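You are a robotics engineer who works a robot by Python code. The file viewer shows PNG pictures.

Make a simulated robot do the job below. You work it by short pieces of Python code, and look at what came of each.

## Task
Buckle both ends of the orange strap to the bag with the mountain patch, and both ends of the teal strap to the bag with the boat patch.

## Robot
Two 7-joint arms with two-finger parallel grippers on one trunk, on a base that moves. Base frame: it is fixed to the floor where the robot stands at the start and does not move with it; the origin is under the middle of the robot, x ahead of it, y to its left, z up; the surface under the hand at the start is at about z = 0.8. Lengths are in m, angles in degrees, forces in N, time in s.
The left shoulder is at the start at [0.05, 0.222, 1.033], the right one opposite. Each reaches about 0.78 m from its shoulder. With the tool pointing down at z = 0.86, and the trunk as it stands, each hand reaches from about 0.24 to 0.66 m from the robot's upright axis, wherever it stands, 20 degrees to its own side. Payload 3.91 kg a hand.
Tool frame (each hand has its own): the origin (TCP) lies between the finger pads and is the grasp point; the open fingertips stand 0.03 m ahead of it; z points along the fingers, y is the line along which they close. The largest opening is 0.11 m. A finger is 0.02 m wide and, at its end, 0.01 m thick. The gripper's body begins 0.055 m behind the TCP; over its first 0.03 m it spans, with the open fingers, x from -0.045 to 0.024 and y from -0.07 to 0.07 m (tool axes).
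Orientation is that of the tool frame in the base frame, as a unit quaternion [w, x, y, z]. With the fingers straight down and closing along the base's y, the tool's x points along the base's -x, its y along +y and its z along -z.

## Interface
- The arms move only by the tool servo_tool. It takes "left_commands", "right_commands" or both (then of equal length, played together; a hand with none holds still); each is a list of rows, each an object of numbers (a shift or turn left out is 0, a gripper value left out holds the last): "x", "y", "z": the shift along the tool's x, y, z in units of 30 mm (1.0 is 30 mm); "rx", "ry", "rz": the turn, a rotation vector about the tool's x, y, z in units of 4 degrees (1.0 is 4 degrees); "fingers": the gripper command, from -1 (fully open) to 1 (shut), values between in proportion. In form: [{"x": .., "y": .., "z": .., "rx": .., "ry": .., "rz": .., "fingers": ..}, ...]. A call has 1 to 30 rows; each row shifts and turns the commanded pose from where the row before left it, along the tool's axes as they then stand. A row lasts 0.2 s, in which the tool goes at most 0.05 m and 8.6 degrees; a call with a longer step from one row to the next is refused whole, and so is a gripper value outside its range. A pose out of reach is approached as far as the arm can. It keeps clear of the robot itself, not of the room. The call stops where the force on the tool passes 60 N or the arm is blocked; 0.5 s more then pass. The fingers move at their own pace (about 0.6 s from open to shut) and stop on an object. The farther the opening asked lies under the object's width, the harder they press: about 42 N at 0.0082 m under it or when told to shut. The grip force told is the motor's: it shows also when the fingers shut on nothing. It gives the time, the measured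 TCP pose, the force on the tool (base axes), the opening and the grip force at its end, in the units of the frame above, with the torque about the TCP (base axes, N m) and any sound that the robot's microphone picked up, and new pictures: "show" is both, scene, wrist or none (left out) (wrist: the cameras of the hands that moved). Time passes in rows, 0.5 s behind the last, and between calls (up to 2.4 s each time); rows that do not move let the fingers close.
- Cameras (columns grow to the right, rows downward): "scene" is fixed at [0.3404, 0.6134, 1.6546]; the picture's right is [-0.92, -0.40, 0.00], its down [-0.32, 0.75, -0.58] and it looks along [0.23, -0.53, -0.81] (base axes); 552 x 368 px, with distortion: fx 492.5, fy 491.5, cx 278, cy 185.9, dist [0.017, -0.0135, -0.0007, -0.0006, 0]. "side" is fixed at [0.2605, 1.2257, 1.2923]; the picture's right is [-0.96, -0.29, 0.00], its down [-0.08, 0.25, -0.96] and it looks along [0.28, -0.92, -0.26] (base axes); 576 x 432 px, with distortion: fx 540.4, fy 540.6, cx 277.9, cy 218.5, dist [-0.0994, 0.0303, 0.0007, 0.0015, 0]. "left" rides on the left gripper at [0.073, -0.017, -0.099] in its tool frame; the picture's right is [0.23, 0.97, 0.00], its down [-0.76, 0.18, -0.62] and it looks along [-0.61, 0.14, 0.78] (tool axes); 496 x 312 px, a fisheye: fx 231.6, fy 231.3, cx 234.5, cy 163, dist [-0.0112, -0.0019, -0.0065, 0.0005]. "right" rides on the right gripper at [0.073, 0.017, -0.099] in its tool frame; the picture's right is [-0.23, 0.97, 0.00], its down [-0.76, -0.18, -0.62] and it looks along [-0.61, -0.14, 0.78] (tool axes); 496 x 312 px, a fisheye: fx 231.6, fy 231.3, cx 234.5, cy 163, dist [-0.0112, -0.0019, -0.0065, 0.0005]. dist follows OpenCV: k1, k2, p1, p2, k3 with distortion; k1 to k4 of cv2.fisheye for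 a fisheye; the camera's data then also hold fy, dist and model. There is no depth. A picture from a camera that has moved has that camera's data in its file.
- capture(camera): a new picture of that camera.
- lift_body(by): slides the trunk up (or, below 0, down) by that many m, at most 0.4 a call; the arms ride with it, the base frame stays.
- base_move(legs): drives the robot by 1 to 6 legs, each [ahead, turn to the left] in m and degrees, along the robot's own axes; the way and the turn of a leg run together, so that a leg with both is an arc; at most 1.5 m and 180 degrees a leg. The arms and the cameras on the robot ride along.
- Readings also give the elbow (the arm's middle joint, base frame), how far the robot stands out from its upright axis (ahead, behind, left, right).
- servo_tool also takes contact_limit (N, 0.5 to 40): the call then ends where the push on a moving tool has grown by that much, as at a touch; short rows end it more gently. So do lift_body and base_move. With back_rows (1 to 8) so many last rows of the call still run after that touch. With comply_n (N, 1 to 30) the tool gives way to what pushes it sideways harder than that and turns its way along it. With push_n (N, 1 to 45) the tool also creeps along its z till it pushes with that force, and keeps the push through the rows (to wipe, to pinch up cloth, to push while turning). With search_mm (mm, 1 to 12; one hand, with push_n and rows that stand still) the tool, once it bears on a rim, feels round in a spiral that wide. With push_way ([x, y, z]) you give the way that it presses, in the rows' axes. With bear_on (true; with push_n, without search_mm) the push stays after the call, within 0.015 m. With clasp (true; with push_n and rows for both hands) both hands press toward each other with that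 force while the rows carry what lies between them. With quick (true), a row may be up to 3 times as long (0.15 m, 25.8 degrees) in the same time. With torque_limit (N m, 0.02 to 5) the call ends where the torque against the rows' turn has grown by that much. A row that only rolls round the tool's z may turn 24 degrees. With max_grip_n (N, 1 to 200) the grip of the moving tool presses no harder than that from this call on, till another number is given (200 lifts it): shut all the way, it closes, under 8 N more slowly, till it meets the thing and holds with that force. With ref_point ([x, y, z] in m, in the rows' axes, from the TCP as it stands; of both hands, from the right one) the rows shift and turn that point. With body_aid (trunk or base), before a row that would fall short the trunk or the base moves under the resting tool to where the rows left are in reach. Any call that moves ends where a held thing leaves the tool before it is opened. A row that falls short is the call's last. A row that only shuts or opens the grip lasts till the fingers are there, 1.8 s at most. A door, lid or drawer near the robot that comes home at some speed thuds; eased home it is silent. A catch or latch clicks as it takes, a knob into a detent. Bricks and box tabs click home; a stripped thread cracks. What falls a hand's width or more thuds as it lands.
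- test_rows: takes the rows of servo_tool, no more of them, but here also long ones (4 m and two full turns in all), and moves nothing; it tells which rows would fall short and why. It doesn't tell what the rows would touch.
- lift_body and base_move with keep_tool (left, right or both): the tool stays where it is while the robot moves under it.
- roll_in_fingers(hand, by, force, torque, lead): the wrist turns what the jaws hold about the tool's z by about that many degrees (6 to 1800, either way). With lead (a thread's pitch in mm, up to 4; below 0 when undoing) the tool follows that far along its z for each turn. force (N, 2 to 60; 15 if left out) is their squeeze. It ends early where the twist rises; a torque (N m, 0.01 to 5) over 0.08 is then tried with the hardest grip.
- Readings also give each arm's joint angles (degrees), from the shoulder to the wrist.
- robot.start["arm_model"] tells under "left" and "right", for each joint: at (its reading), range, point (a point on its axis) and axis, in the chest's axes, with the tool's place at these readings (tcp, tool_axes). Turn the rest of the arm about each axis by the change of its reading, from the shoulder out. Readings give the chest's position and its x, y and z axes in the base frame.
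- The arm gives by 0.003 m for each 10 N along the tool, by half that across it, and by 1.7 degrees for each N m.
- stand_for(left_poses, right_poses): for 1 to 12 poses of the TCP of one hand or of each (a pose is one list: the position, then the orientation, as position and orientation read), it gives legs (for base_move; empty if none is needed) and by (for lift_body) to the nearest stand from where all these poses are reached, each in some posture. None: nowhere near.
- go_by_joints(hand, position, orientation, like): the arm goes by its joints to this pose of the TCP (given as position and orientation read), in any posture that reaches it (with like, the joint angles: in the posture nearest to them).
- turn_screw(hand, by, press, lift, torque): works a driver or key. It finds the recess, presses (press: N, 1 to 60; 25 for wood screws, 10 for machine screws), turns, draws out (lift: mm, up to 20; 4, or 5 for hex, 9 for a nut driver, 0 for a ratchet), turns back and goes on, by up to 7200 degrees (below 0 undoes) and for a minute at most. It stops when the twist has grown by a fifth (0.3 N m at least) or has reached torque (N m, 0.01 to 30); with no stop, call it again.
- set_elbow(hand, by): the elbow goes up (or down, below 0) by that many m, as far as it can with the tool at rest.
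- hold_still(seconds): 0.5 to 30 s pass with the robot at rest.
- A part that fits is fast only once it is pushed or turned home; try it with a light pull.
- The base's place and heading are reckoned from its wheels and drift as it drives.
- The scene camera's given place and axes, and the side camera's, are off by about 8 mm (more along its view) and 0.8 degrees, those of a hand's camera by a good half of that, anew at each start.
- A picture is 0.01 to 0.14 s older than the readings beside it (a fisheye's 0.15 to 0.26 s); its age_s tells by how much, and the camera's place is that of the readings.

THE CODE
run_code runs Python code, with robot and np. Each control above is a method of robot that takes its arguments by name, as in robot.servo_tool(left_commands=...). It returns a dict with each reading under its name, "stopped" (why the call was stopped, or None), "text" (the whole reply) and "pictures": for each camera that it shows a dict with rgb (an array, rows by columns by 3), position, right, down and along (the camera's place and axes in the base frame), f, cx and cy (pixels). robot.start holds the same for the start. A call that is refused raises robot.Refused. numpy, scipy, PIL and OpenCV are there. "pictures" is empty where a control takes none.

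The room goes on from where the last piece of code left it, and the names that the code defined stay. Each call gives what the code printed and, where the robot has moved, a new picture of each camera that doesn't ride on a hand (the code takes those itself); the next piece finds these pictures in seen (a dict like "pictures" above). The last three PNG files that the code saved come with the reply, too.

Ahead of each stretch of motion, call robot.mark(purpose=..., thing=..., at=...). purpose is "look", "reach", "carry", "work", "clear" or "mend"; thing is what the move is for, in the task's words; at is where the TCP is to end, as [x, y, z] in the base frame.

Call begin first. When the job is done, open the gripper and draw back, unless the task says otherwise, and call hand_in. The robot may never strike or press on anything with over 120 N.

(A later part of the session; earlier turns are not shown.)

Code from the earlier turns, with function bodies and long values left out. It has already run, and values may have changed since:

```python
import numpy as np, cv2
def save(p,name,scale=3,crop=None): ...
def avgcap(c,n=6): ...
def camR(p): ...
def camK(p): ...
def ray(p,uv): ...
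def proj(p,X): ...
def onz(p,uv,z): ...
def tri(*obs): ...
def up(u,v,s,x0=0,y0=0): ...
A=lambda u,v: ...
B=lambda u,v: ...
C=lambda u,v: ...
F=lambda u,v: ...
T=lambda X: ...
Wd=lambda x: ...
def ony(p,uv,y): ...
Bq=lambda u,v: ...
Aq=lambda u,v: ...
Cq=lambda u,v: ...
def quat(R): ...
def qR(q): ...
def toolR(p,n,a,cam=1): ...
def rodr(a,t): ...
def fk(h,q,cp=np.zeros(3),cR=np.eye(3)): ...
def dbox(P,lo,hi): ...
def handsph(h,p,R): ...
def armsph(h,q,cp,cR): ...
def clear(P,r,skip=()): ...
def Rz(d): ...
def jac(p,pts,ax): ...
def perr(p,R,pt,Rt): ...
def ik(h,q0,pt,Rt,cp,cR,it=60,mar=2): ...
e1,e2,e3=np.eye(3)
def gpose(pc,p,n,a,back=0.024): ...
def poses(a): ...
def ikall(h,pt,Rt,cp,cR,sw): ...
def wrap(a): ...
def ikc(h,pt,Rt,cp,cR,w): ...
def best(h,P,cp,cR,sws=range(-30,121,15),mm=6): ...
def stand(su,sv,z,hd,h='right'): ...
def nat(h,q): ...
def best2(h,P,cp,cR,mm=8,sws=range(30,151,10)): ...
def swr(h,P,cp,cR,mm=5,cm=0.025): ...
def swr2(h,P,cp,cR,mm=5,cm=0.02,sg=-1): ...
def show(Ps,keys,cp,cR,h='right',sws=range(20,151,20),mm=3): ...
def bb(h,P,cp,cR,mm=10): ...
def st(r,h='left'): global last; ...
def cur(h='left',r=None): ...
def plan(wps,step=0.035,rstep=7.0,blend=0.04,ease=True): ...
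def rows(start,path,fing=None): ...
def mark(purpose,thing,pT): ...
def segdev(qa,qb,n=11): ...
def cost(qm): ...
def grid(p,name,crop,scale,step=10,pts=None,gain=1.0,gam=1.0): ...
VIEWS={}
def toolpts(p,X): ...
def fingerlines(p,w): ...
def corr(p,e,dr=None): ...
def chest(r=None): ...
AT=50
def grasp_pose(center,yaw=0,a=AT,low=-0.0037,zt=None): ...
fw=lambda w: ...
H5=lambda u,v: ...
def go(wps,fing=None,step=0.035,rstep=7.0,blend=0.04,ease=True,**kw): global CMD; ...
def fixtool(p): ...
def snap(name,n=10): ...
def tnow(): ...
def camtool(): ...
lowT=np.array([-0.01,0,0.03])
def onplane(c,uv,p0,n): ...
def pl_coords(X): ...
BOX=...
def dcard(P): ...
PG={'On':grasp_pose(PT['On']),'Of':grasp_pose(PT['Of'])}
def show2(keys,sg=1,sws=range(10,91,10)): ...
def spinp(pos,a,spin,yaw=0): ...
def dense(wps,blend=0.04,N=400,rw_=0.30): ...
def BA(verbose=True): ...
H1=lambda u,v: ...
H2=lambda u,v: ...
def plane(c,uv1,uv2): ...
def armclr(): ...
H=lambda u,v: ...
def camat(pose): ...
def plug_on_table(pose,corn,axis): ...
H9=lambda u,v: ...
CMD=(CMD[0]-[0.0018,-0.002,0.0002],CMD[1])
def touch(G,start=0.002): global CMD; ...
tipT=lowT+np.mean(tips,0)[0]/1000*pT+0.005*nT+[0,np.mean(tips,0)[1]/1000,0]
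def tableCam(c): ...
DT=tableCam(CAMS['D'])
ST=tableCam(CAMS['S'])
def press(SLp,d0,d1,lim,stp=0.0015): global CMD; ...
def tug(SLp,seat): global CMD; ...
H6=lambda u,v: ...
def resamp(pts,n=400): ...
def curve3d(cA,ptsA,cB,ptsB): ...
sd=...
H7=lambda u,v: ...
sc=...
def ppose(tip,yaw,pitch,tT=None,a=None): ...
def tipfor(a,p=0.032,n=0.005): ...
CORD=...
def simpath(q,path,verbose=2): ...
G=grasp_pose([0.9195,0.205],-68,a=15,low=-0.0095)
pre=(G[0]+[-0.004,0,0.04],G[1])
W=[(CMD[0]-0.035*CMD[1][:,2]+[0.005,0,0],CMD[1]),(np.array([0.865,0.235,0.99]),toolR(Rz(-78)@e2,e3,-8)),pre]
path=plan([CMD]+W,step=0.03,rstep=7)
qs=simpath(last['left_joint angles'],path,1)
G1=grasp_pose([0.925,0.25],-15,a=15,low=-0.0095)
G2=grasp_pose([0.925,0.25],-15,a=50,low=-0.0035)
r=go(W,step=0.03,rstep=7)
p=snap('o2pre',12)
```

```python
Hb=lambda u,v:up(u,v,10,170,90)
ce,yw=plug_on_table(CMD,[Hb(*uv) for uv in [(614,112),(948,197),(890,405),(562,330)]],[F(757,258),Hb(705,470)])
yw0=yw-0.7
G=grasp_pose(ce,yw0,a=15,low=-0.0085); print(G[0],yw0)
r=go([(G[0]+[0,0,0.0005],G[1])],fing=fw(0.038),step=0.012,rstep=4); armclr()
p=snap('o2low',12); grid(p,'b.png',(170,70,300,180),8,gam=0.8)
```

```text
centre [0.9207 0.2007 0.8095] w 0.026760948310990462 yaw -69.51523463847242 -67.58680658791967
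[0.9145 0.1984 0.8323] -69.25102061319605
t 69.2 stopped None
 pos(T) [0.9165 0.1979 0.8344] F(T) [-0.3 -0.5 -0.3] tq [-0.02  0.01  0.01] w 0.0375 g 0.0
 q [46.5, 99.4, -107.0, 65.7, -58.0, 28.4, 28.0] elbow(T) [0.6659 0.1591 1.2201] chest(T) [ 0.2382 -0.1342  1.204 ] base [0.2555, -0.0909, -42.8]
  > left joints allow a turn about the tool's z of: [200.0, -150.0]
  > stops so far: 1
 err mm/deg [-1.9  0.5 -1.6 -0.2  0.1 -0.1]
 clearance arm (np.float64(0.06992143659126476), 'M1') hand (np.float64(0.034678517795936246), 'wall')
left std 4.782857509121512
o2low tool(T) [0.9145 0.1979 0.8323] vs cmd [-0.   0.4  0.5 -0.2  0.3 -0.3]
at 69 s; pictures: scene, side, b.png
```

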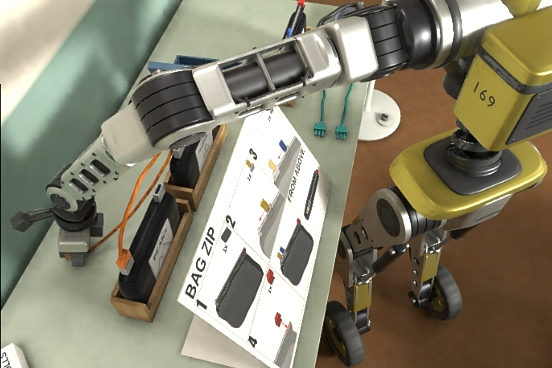

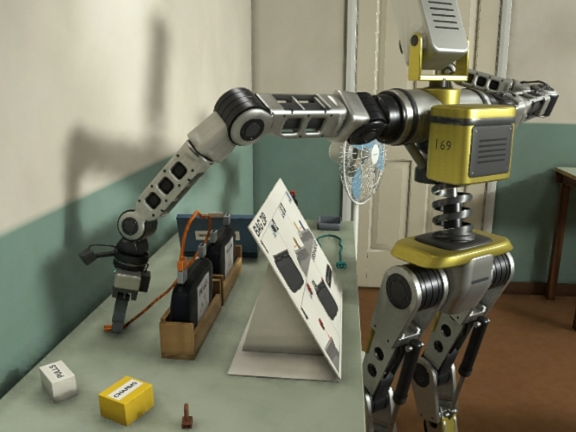

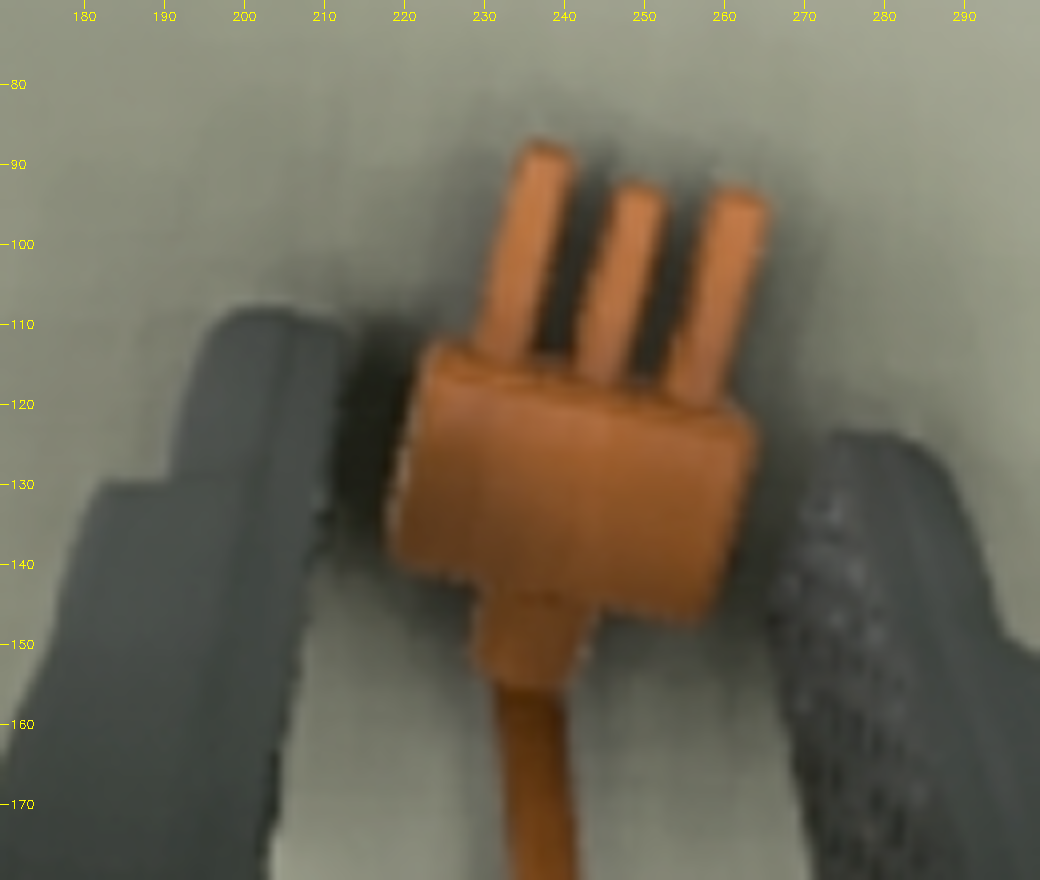

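```python
r=robot.servo_tool(left_commands=[{'fingers':1.0}]); print(r['left_width'],r['left_grip_force'])
G1=grasp_pose([0.925,0.245],-15,a=15,low=-0.0085); Gm=grasp_pose([0.925,0.222],-42,a=15,low=-0.0085)
mark('carry','orange strap, second plug: turn it on the table for a tilted grip',G1[0])
r=go([(Gm[0]+[0,0,0.005],Gm[1]),(G1[0]+[0,0,0.001],G1[1])],step=0.012,rstep=6,blend=0.02); armclr()
if not r['stopped']:
    r=robot.servo_tool(left_commands=[{'fingers':fw(0.032)}]); st(r)
p=snap('o2turn',12); grid(p,'b.png',(170,70,300,180),8,gam=0.8)
Da=avgcap('side',4); Sa=avgcap('scene',4); grid(Da,'a.png',(60,170,260,370),6,step=20,gam=0.7); grid(Sa,'c.png',(20,120,200,310),6,step=20,gam=0.8)
```

```text
0.0256 42.5
t 72.4 stopped None
 pos(T) [0.9253 0.2384 0.8335] F(T) [-0.   0.3  0.8] tq [ 0.03 -0.02  0.03] w 0.0256 g 41.3
 q [38.9, 90.4, -101.0, 46.7, -56.6, 45.0, 76.6] elbow(T) [0.6869 0.1345 1.1887] chest(T) [ 0.238  -0.1343  1.204 ] base [0.2555, -0.091, -42.8]
  > left joints allow a turn about the tool's z of: [250.0, -90.0]
  > stops so far: 1
 err mm/deg [-2.   0.2 -0.2 -0.1  0.1  0.2]
 clearance arm (np.float64(0.06226202580053279), 'wall') hand (np.float64(0.03992639104317966), 'wall')
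t 73.0 stopped None
 pos(T) [0.9255 0.2381 0.8334] F(T) [-0.3  0.2 -1.1] tq [-0.02 -0.03  0.01] w 0.0317 g 0.0
 q [38.9, 90.4, -100.9, 46.6, -56.7, 45.1, 76.6] elbow(T) [0.686  0.1325 1.1904] chest(T) [ 0.2381 -0.1342  1.204 ] base [0.2555, -0.0909, -42.8]
  > left joints allow a turn about the tool's z of: [250.0, -90.0]
  > stops so far: 1
left std 4.234162690344688
o2turn tool(T) [0.9244 0.2363 0.8323] vs cmd [-1.1  2.3  1.  -0.1  0.1  0.1]
side std 0.6027341766409291
scene std 0.6208817432420675
at 73 s; pictures: scene, side, b.png, a.png, c.png
```

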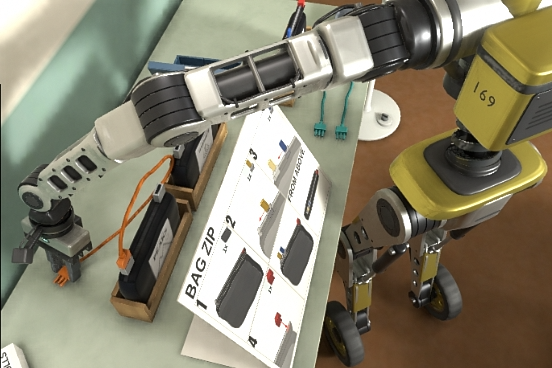

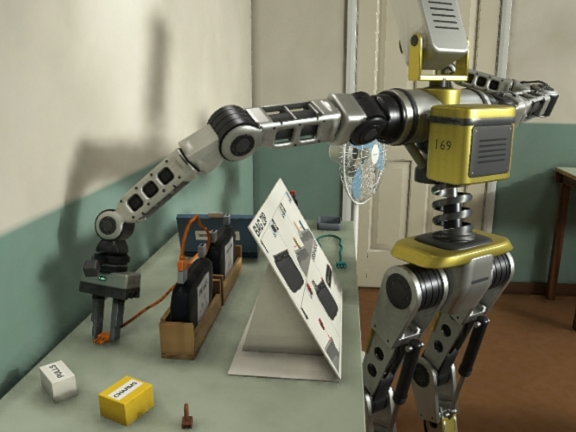

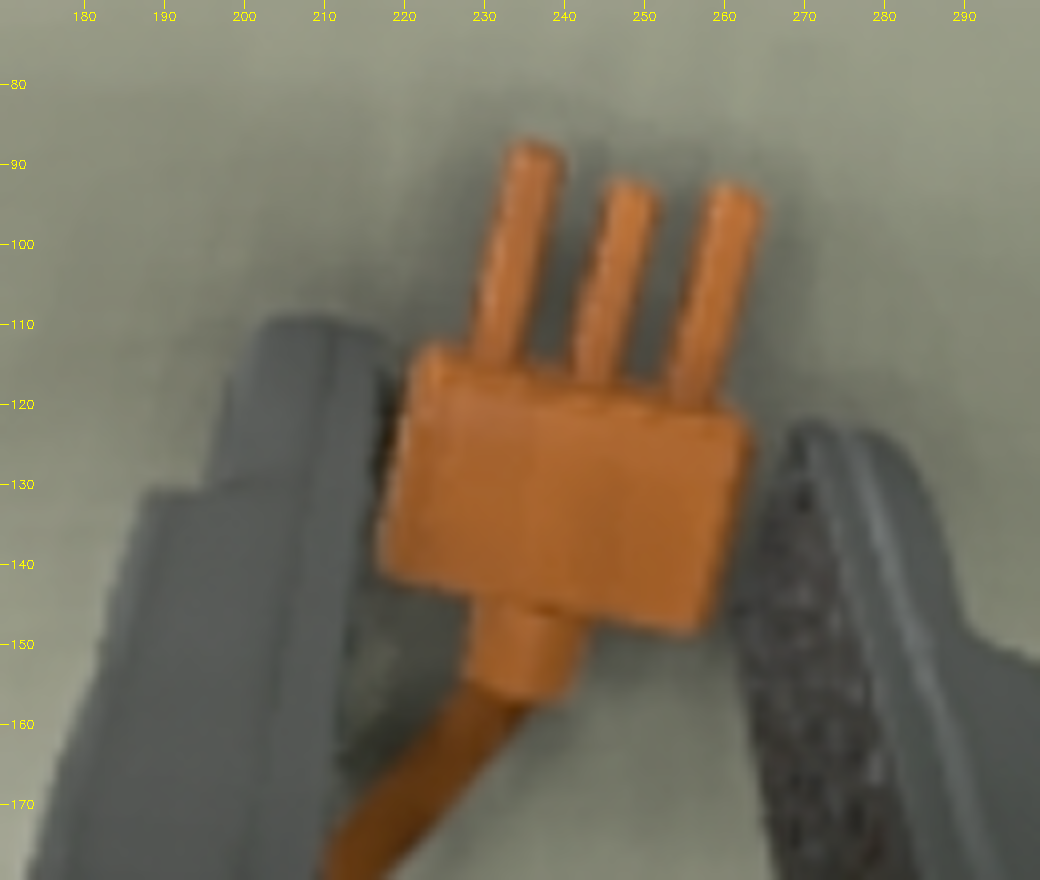

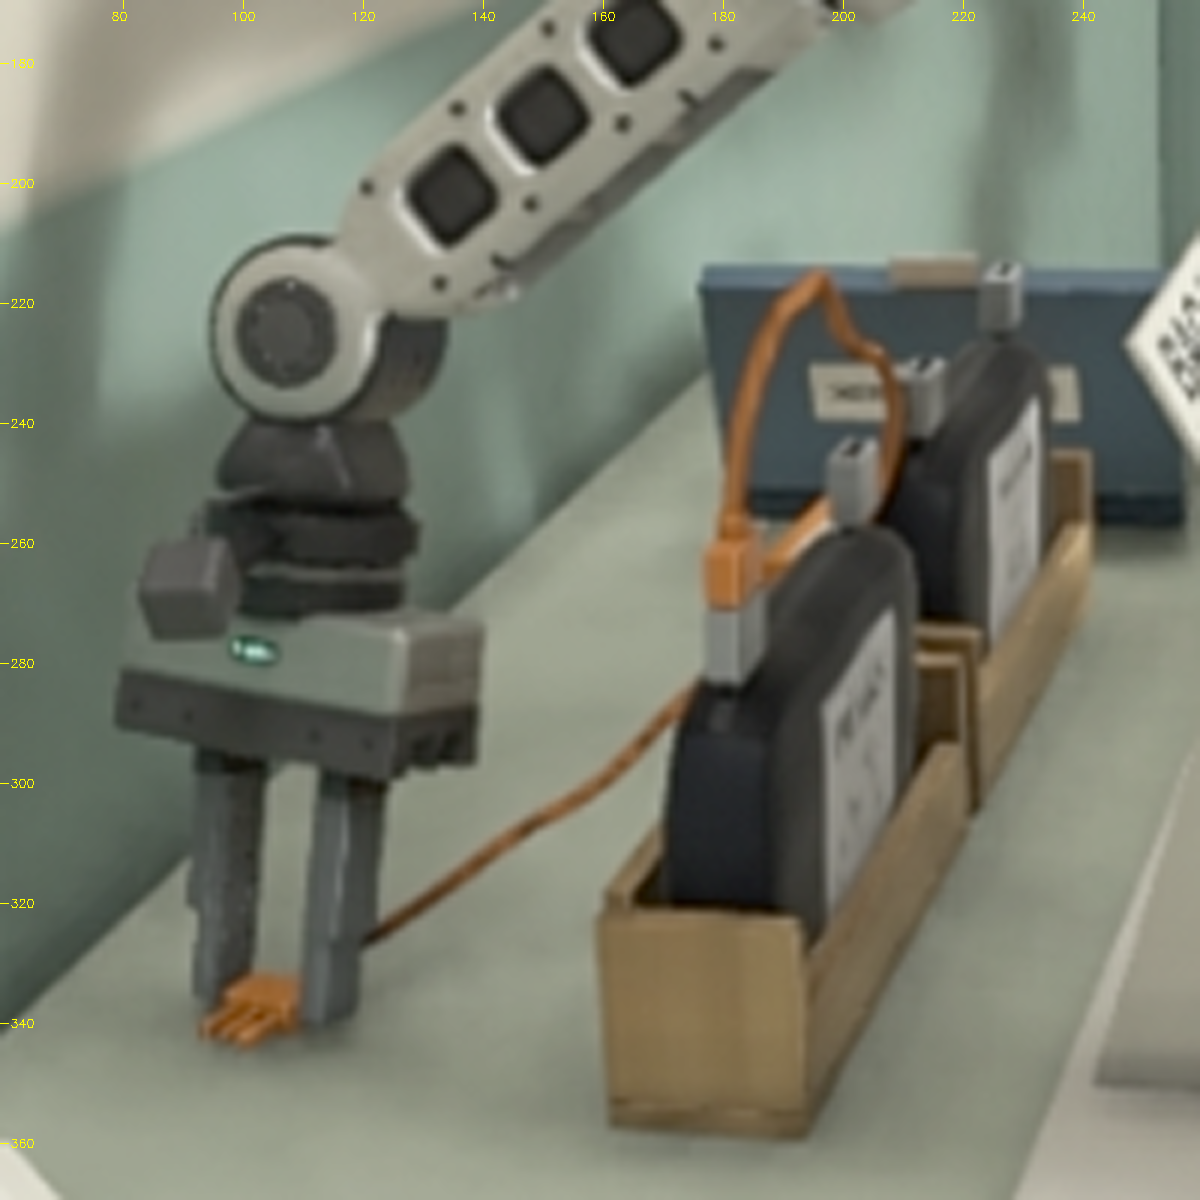

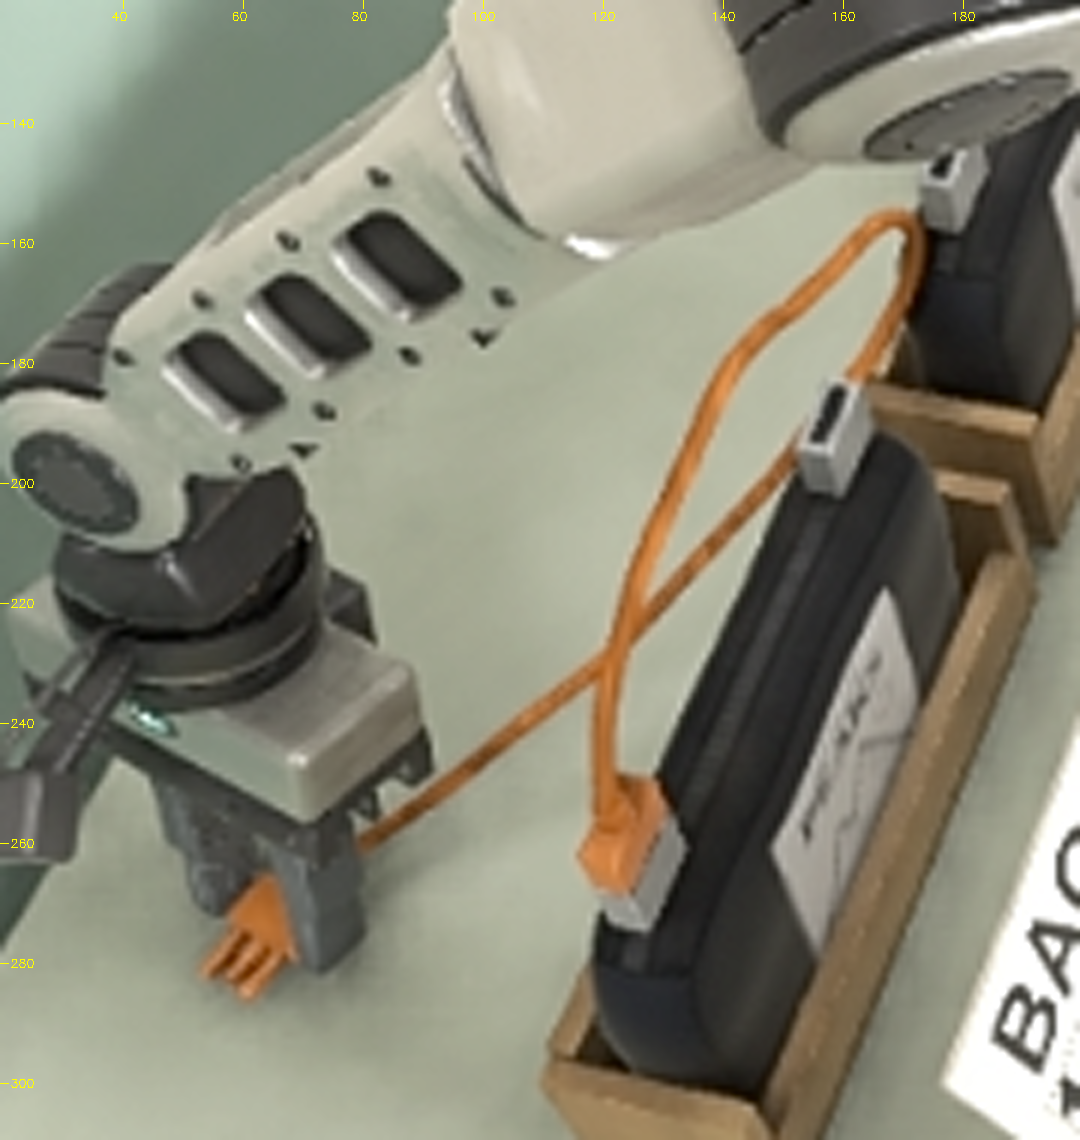

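```python
H8=lambda u,v:up(u,v,8,170,70)
ce,yw=plug_on_table(CMD,[H8(*uv) for uv in [(418,355),(758,428),(703,635),(376,575)]],[H8(635,182),H8(512,697)])
W=[]
for a,low in ((27,-0.007),(39,-0.0052),(50,-0.0040)):
    g=grasp_pose(ce,-15,a=a,low=low); W.append((g[0]+[0,0,0.002],g[1]))
G=grasp_pose(ce,-15,low=-0.0040)
path=plan([CMD]+W,step=0.02,rstep=6,blend=0); qs=simpath(last['left_joint angles'],path,2)
mark('reach','orange strap, second plug',G[0])
r=go(W,fing=fw(0.034),step=0.02,rstep=6,blend=0); armclr()
p=snap('o2tilt',12); grid(p,'b.png',(170,70,300,180),10,gam=0.8)
```

```text
centre [0.9249 0.2458 0.8095] w 0.02650240597620655 yaw -14.791248241665526 -14.912916846075277
0 [0.923 0.238 0.833] [  39.   91. -100.   50.  -65.   44.   84.] err 0.0000 hand 0.043 wall arm 0.066 wall cord 0.028 elb [0.685 0.137 1.193]
2 [0.922 0.234 0.834] [ 40.  92. -97.  59. -92.  46. 108.] err 0.0001 hand 0.048 wall arm 0.074 M2 cord 0.020 elb [0.685 0.137 1.195]
4 [0.92  0.229 0.832] [  40.   89.  -96.   63. -111.   53.  125.] err 0.0000 hand 0.052 table arm 0.054 M2 cord 0.010 elb [0.69  0.129 1.184]
6 [0.92  0.226 0.83 ] [  39.   86.  -97.   63. -121.   60.  134.] err 0.0000 hand 0.039 table arm 0.040 M2 cord 0.000 elb [0.695 0.119 1.169]
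t 74.8 stopped None
 pos(T) [0.9214 0.2249 0.8297] F(T) [-0.3 -0.2 -0.1] tq [0.04 0.01 0.  ] w 0.0336 g 0.1
 q [38.9, 85.3, -96.5, 62.8, -121.0, 60.0, 133.7] elbow(T) [0.6945 0.1179 1.1693] chest(T) [ 0.238  -0.1343  1.204 ] base [0.2555, -0.0909, -42.8]
  > left joints allow a turn about the tool's z of: [300.0, -30.0]
  > stops so far: 1
 err mm/deg [-1.8  1.  -0.1 -0.1  0.2  0.3]
 clearance arm (np.float64(0.03953196696037416), 'M2') hand (np.float64(0.03797729139974061), 'table')
left std 3.990207891271019
o2tilt tool(T) [0.9204 0.2247 0.8307] vs cmd [-0.8  1.2 -1.  -0.3  0.3  0.3]
at 75 s; pictures: scene, side, b.png
```

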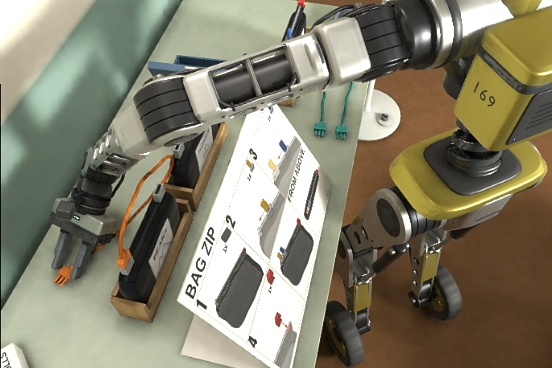

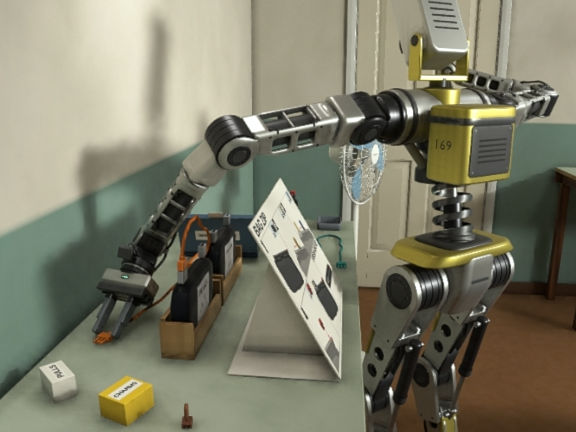

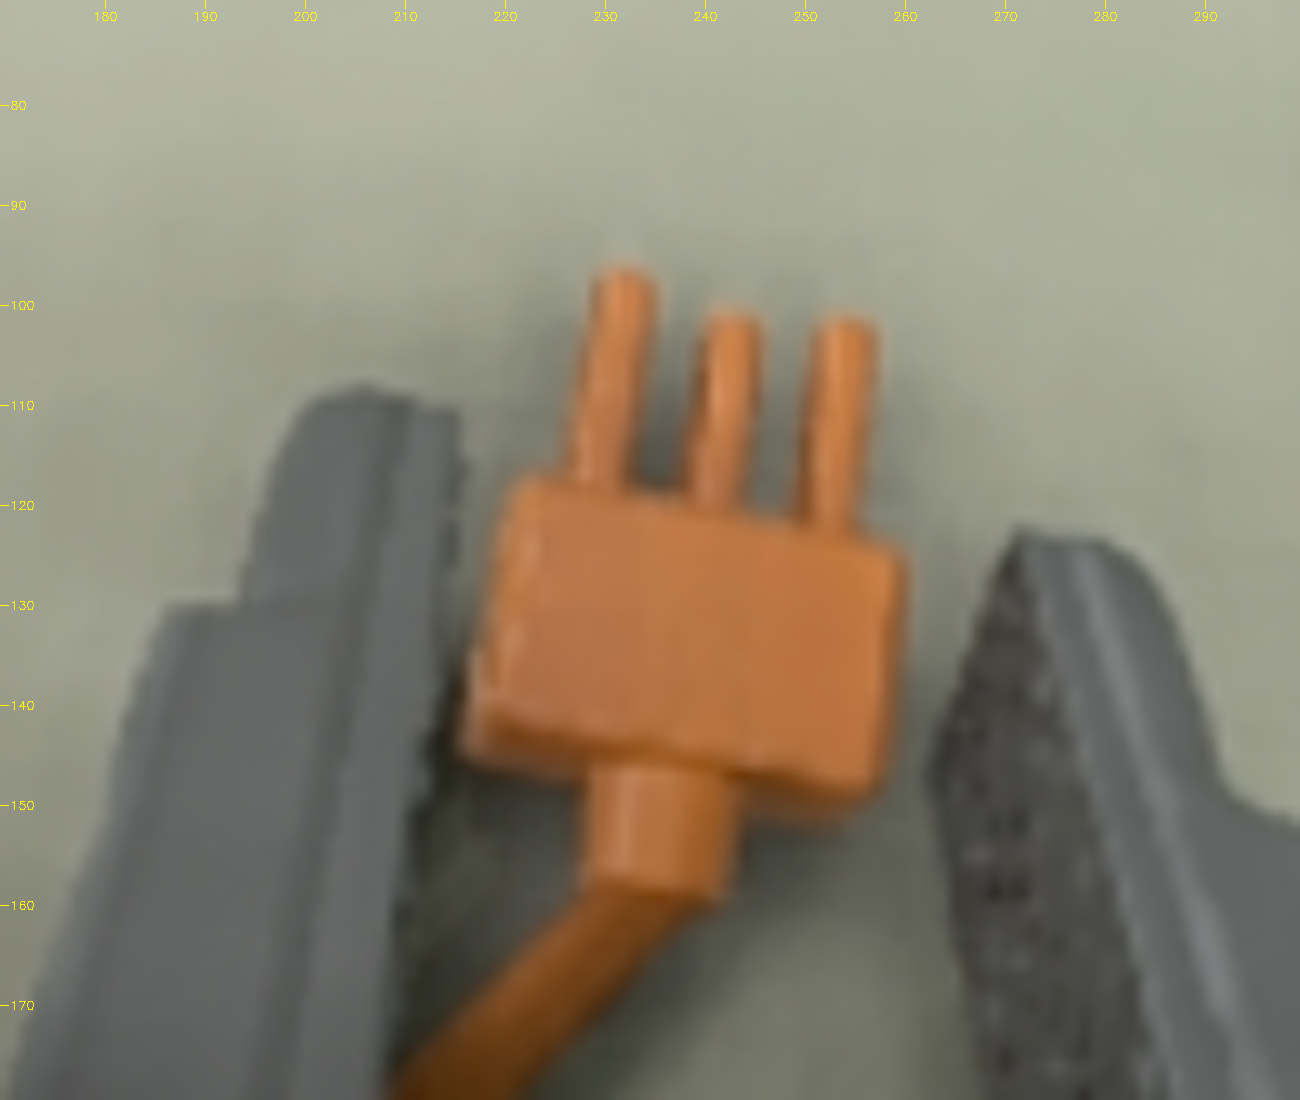

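```python
G=grasp_pose(ce,-15,low=-0.0045)
r=touch(G,0.001)
assert r['stopped'] and abs(T(r['left_position'])[2]-0.827)<0.003
r=robot.servo_tool(left_commands=[{'fingers':1.0}]); print(r['left_width'],r['left_grip_force'])
p=snap('o2grip',12); grid(p,'c.png',(170,70,300,180),8,gam=0.8)
M2=np.array([0.7595,0.1170,0.9585])
t0=CMD[0]+CMD[1]@tipT; print(t0)
W=[ppose(t0+[-0.004,-0.008,0.04],-16,6),ppose([0.895,0.215,0.92],-35,45),ppose([0.835,0.145,0.975],-72,80)]
path=plan([CMD]+W,step=0.016,rstep=5); print(len(path)); qs=simpath(last['left_joint angles'],path,3); print(robot.test_rows(left_commands=rows(CMD,path))['text'])
```

```text
t 76.5 stopped stopped in row 6 (left hand): the force on the tool changed by as much as was asked; the commanded pose now lies on the row's line, as far along as the tool got
 pos(T) [0.9201 0.2252 0.8262] F(T) [-1.3 -0.4 -0.2] tq [-0.01  0.    0.02] w 0.0336 g 0.2
 q [38.6, 84.9, -96.5, 62.4, -120.8, 59.7, 133.8] elbow(T) [0.697  0.1151 1.1664] chest(T) [ 0.238  -0.1343  1.2039] base [0.2555, -0.0909, -42.8]
  > left joints allow a turn about the tool's z of: [300.0, -30.0]
  > stops so far: 1
  > stopped in row 6 (left hand): the force on the tool changed by as much as was asked; the commanded pose now lies on the row's line, as far along as the tool got
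0.0256 42.0
left std 4.66968926396237
o2grip tool(T) [0.9205 0.2245 0.8269] vs cmd [-1.1  1.  -0.  -0.1  0.2  0.2]
[0.9317 0.273  0.8049]
23
0 [0.919 0.225 0.834] [  39.   87.  -96.   65. -120.   60.  133.] err 0.0000 hand 0.045 table arm 0.042 M2 cord 0.003 elb [0.694 0.123 1.175]
3 [0.912 0.218 0.88 ] [  43.   99.  -92.   76. -115.   59.  123.] err 0.0000 hand 0.056 bagM arm 0.071 M2 cord 0.031 elb [0.671 0.154 1.221]
6 [0.902 0.211 0.915] [  47.  108.  -91.   80. -100.   55.  102.] err 0.0000 hand 0.070 bagM arm 0.099 wall cord 0.058 elb [0.643 0.178 1.254]
9 [0.891 0.204 0.947] [ 52. 114. -90.  79. -82.  58.  79.] err 0.0000 hand 0.076 M1 arm 0.103 wall cord 0.068 elb [0.619 0.195 1.267]
12 [0.881 0.194 0.975] [ 57. 116. -88.  74. -70.  68.  59.] err 0.0000 hand 0.074 wall arm 0.094 wall cord 0.073 elb [0.61  0.202 1.265]
15 [0.87  0.18  0.992] [ 59. 113. -85.  68. -65.  81.  45.] err 0.0000 hand 0.056 wall arm 0.077 wall cord 0.080 elb [0.619 0.197 1.257]
18 [0.86  0.165 1.008] [ 59. 109. -81.  62. -63.  93.  34.] err 0.0000 hand 0.040 wall arm 0.058 wall cord 0.088 elb [0.633 0.187 1.248]
21 [0.849 0.151 1.024] [ 58. 105. -77.  55. -62. 106.  23.] err 0.0000 hand 0.029 wall arm 0.039 wall cord 0.098 elb [0.65  0.174 1.238]
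22 [0.848 0.149 1.027] [ 58. 104. -77.  55. -63. 108.  21.] err 0.0000 hand 0.027 wall arm 0.036 wall cord 0.100 elb [0.653 0.172 1.236]
every row is in reach
at 77 s; pictures: scene, side, c.png
```

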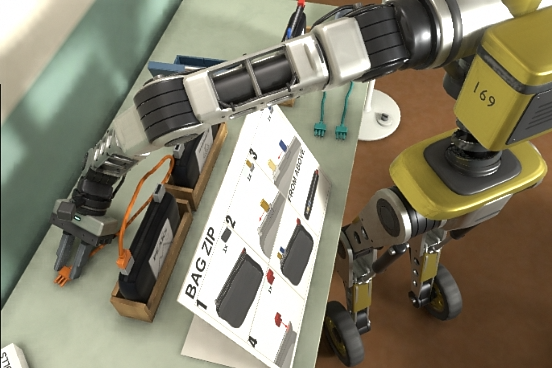

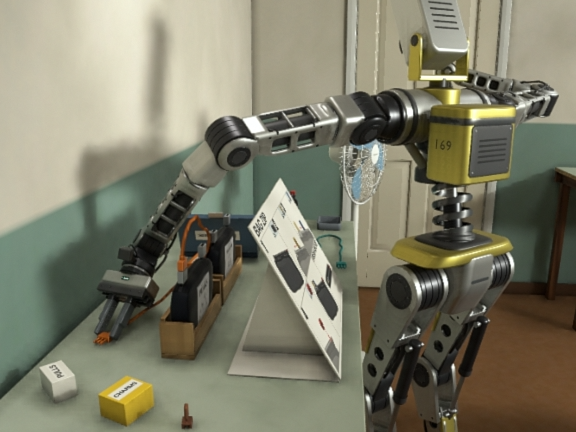

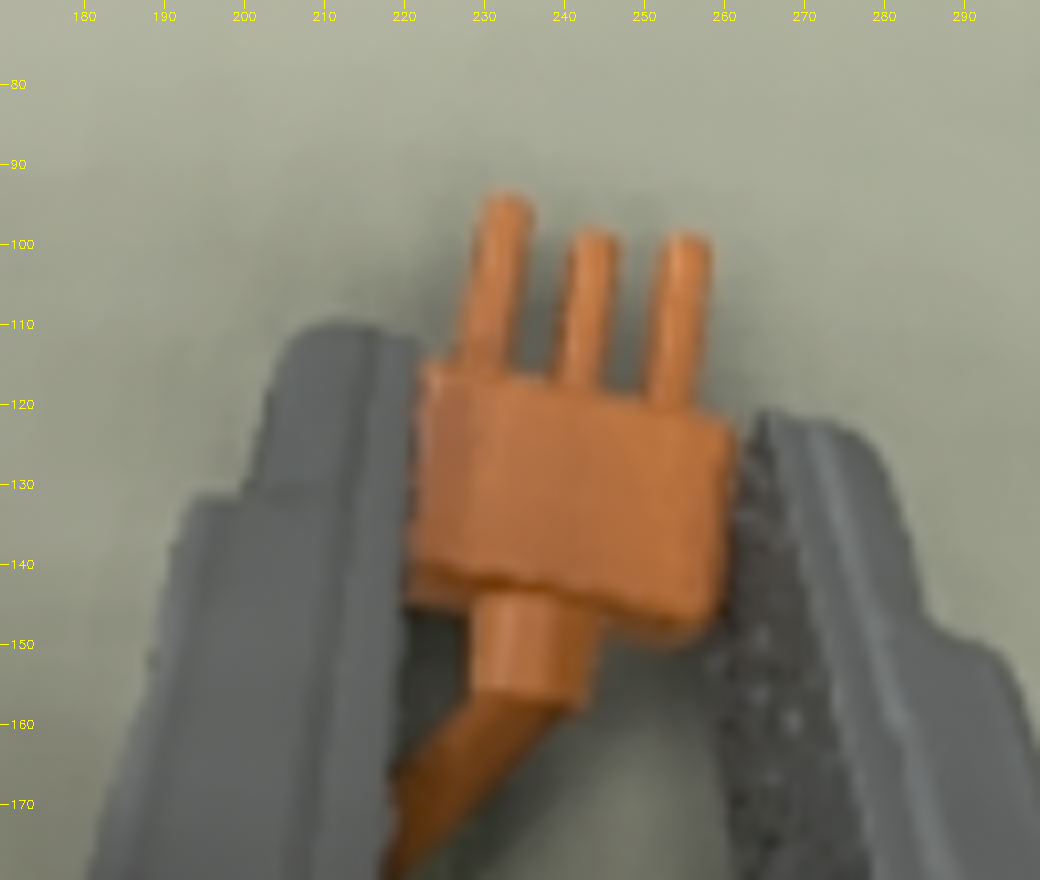

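```python
W=[ppose(t0+[-0.004,-0.008,0.04],-16,6),ppose([0.89,0.215,0.92],-35,45),ppose([0.818,0.142,0.978],-74,81)]
mark('carry','orange strap, second plug, to the bag with the mountain patch',ppose(M2-[0,0,0.018],-90,90)[0])
r=go(W,step=0.016,rstep=5); armclr()
p=snap('m2a',12); save(p,'b.png',3)
Da=avgcap('side',4); Sa=avgcap('scene',4); grid(Da,'a.png',(60,130,300,370),5,step=20,gam=0.7); grid(Sa,'c.png',(20,60,260,310),5,step=20,gam=0.8)
```

```text
t 82.1 stopped None
 pos(T) [0.8305 0.1454 1.0292] F(T) [-0.2 -0.7 -0.2] tq [-0.   -0.02  0.  ] w 0.0256 g 42.1
 q [56.4, 107.2, -77.3, 60.6, -60.6, 106.5, 21.8] elbow(T) [0.6389 0.176  1.2477] chest(T) [ 0.2381 -0.1342  1.2044] base [0.2555, -0.0909, -42.8]
  > left joints allow a turn about the tool's z of: [190.0, -150.0]
  > stops so far: 1
 err mm/deg [ 1.1  0.1  0.8 -0.   0.3 -0. ]
 clearance arm (np.float64(0.04800656774459504), 'wall') hand (np.float64(0.03974084136048619), 'wall')
left std 2.610880507115898
m2a tool(T) [0.8313 0.1435 1.0294] vs cmd [ 0.3  1.9  0.6 -0.1  0.4 -0.1]
side std 0.6044926592026958
scene std 0.6216212405771351
at 82 s; pictures: scene, side, b.png, a.png, c.png
```

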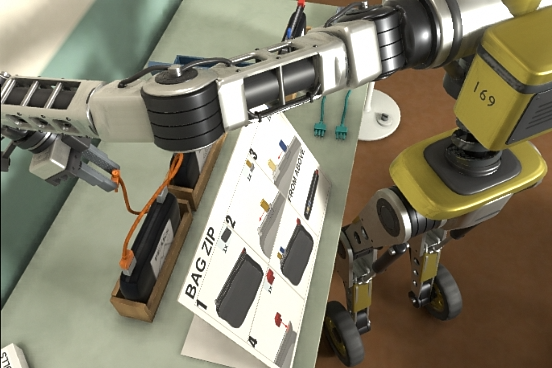

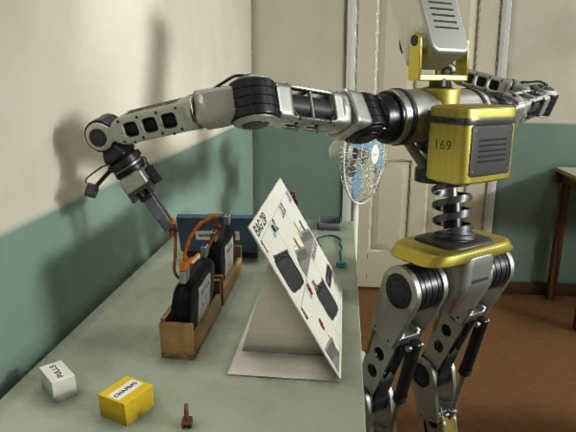

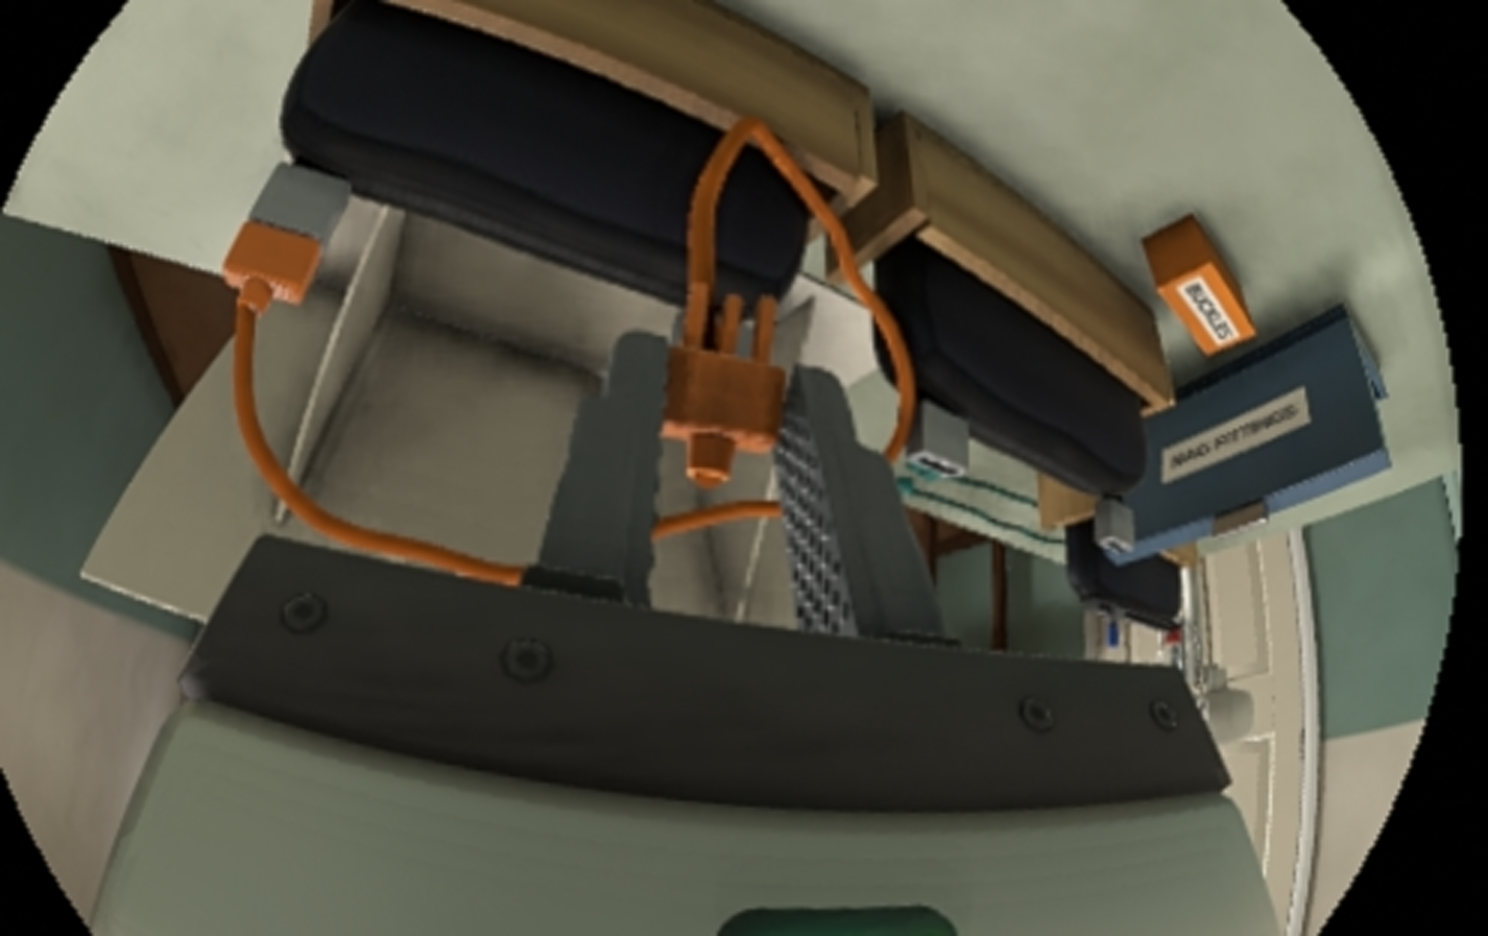

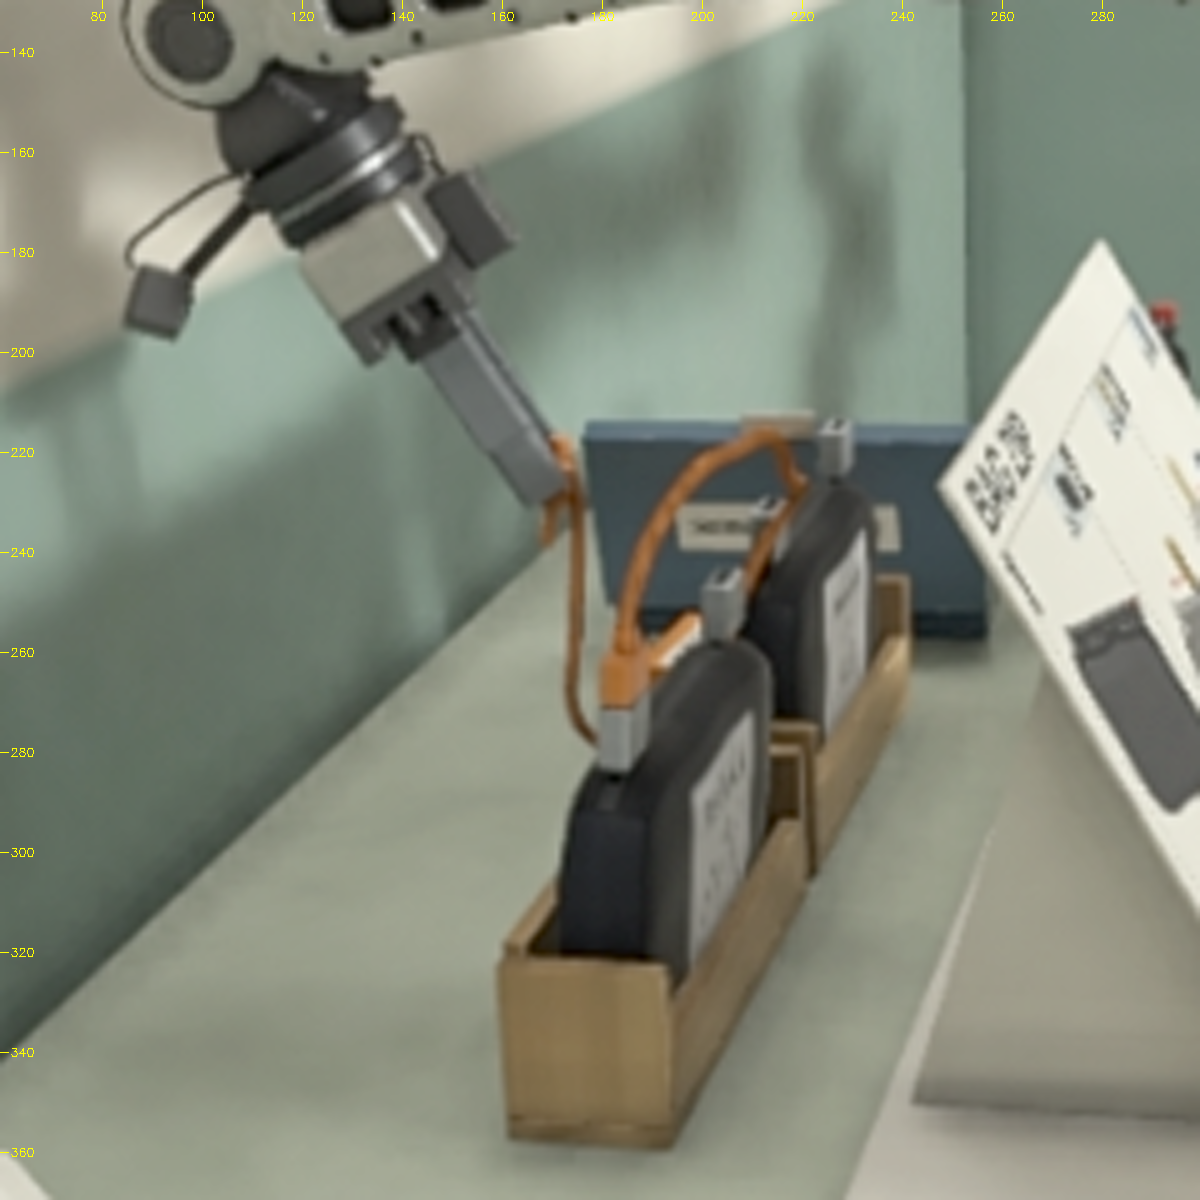

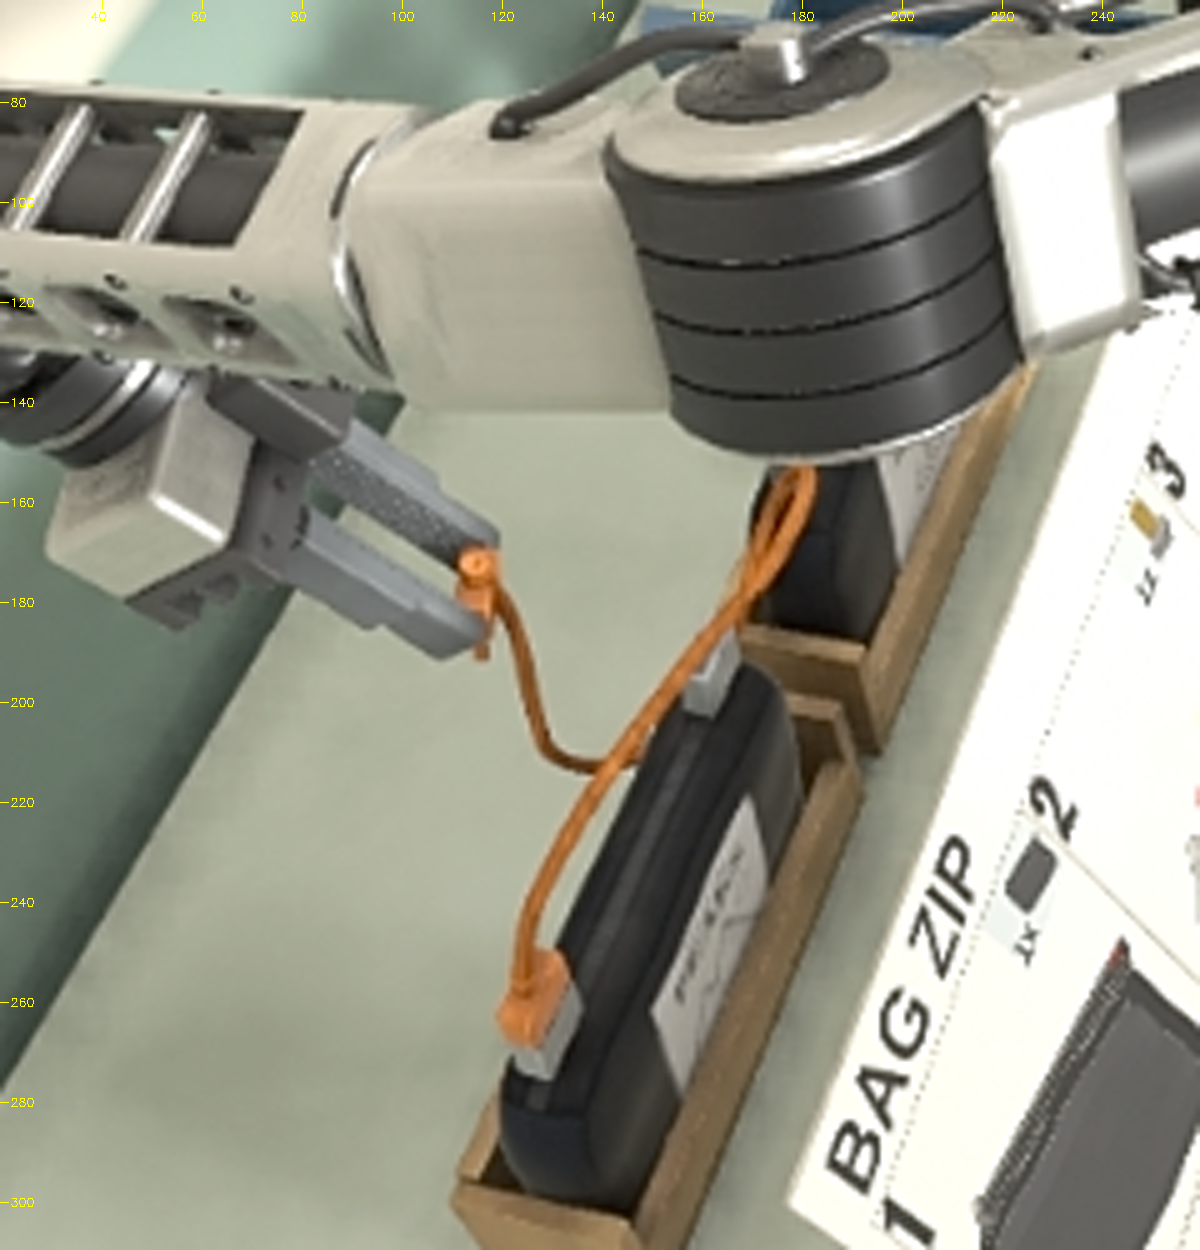

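```python
A5=lambda u,v:up(u,v,5,60,130); C5=lambda u,v:up(u,v,5,20,60)
sd1=[A5(*uv) for uv in [(625,645),(632,590),(650,540),(675,495),(700,465),(735,443),(765,435),(783,450),(792,475),(803,490),(785,510),(768,535),(750,585)]]
sc1=[C5(*uv) for uv in [(524,985),(528,920),(548,860),(590,790),(640,725),(690,660),(740,600),(780,555),(803,510),(808,478),(795,472),(775,510),(750,565)]]
print('first leg'); 
for s_ in curve3d(ST,sc1,DT,sd1): print(s_)
HC=camat(CMD)
hd1=[F(*uv) for uv in [(250,305),(243,370),(255,440),(285,490),(340,532),(430,555),(520,575),(655,530),(720,513),(780,510),(890,458),(905,420),(900,360),(880,315),(850,270),(820,210),(780,155),(750,125),(720,160),(703,210),(700,280),(705,470)]]
print('hand-side')
for uv,s_ in zip(hd1,curve3d(HC,hd1,DT,sd1+[A5(*uv) for uv in [(598,742),(580,720),(572,680),(577,600),(578,520),(572,470),(560,440)]])): print(np.round(uv),s_)
print('M2 top',tri((ST,C5(712,655)),(DT,A5(723,578))))
grid(VIEWS['m2a'],'a.png',(200,30,320,190),7,gam=0.7)
```

```text
first leg
[array([0.748, 0.268, 0.985]), array([0.722, 0.291, 1.042])]
[]
[array([0.759, 0.224, 0.984]), array([0.747, 0.237, 1.011])]
[array([0.735, 0.221, 1.031])]
[array([0.727, 0.198, 1.034])]
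[array([0.723, 0.17 , 1.031])]
[array([0.722, 0.135, 1.017])]
[array([0.725, 0.099, 0.994]), array([0.732, 0.089, 0.978])]
[array([0.729, 0.07 , 0.981]), array([0.73 , 0.068, 0.979])]
[array([0.734, 0.053, 0.978]), array([0.737, 0.048, 0.971])]
[array([0.737, 0.056, 0.984]), array([0.75 , 0.035, 0.955])]
[array([0.732, 0.083, 0.997])]
[array([0.726, 0.117, 1.012])]
hand-side
[ 83. 101.] [array([0.75 , 0.262, 0.984]), array([0.731, 0.268, 0.975]), array([0.77 , 0.255, 0.995])]
[ 81. 123.] [array([0.747, 0.256, 1.003]), array([0.715, 0.266, 0.991]), array([0.77 , 0.248, 1.013])]
[ 85. 146.] [array([0.74 , 0.246, 1.02 ]), array([0.703, 0.256, 1.008]), array([0.774, 0.238, 1.03 ])]
[ 95. 163.] [array([0.735, 0.234, 1.03 ]), array([0.698, 0.241, 1.021]), array([0.782, 0.225, 1.041])]
[113. 177.] [array([0.729, 0.215, 1.036]), array([0.698, 0.218, 1.029])]
[143. 185.] [array([0.724, 0.187, 1.034]), array([0.71 , 0.187, 1.031])]
[173. 191.] []
[218. 176.] [array([0.746, 0.125, 1.015]), array([0.725, 0.117, 1.008])]
[240. 171.] [array([0.755, 0.108, 1.007]), array([0.729, 0.095, 0.997])]
[260. 170.] [array([0.759, 0.089, 1.002]), array([0.734, 0.074, 0.992])]
[296. 152.] [array([0.78 , 0.063, 0.983]), array([0.745, 0.032, 0.961])]
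[301. 140.] [array([0.788, 0.063, 0.973]), array([0.754, 0.033, 0.948]), array([0.823, 0.095, 0.998])]
[300. 120.] [array([0.796, 0.072, 0.958]), array([0.761, 0.041, 0.928]), array([0.821, 0.095, 0.979])]
[293. 105.] [array([0.799, 0.083, 0.947]), array([0.77 , 0.059, 0.919]), array([0.819, 0.1  , 0.967])]
[283.  90.] [array([0.8  , 0.095, 0.936]), array([0.778, 0.079, 0.913]), array([0.817, 0.109, 0.955])]
[273.  70.] [array([0.788, 0.1  , 0.903]), array([0.816, 0.118, 0.936])]
[260.  51.] [array([0.797, 0.121, 0.896]), array([0.814, 0.131, 0.919])]
[250.  41.] [array([0.8  , 0.135, 0.893]), array([0.81 , 0.14 , 0.907])]
[240.  53.] [array([0.79 , 0.14 , 0.904]), array([0.809, 0.147, 0.927])]
[234.  70.] [array([0.778, 0.138, 0.917]), array([0.806, 0.148, 0.946])]
[233.  93.] [array([0.786, 0.138, 0.952]), array([0.762, 0.129, 0.932]), array([0.805, 0.146, 0.969])]
[235. 156.] [array([0.764, 0.119, 0.999]), array([0.728, 0.103, 0.983])]
M2 top (array([0.7505, 0.121 , 0.9569]), [np.float64(1.4), np.float64(1.4)])
at 82 s; pictures: a.png
```

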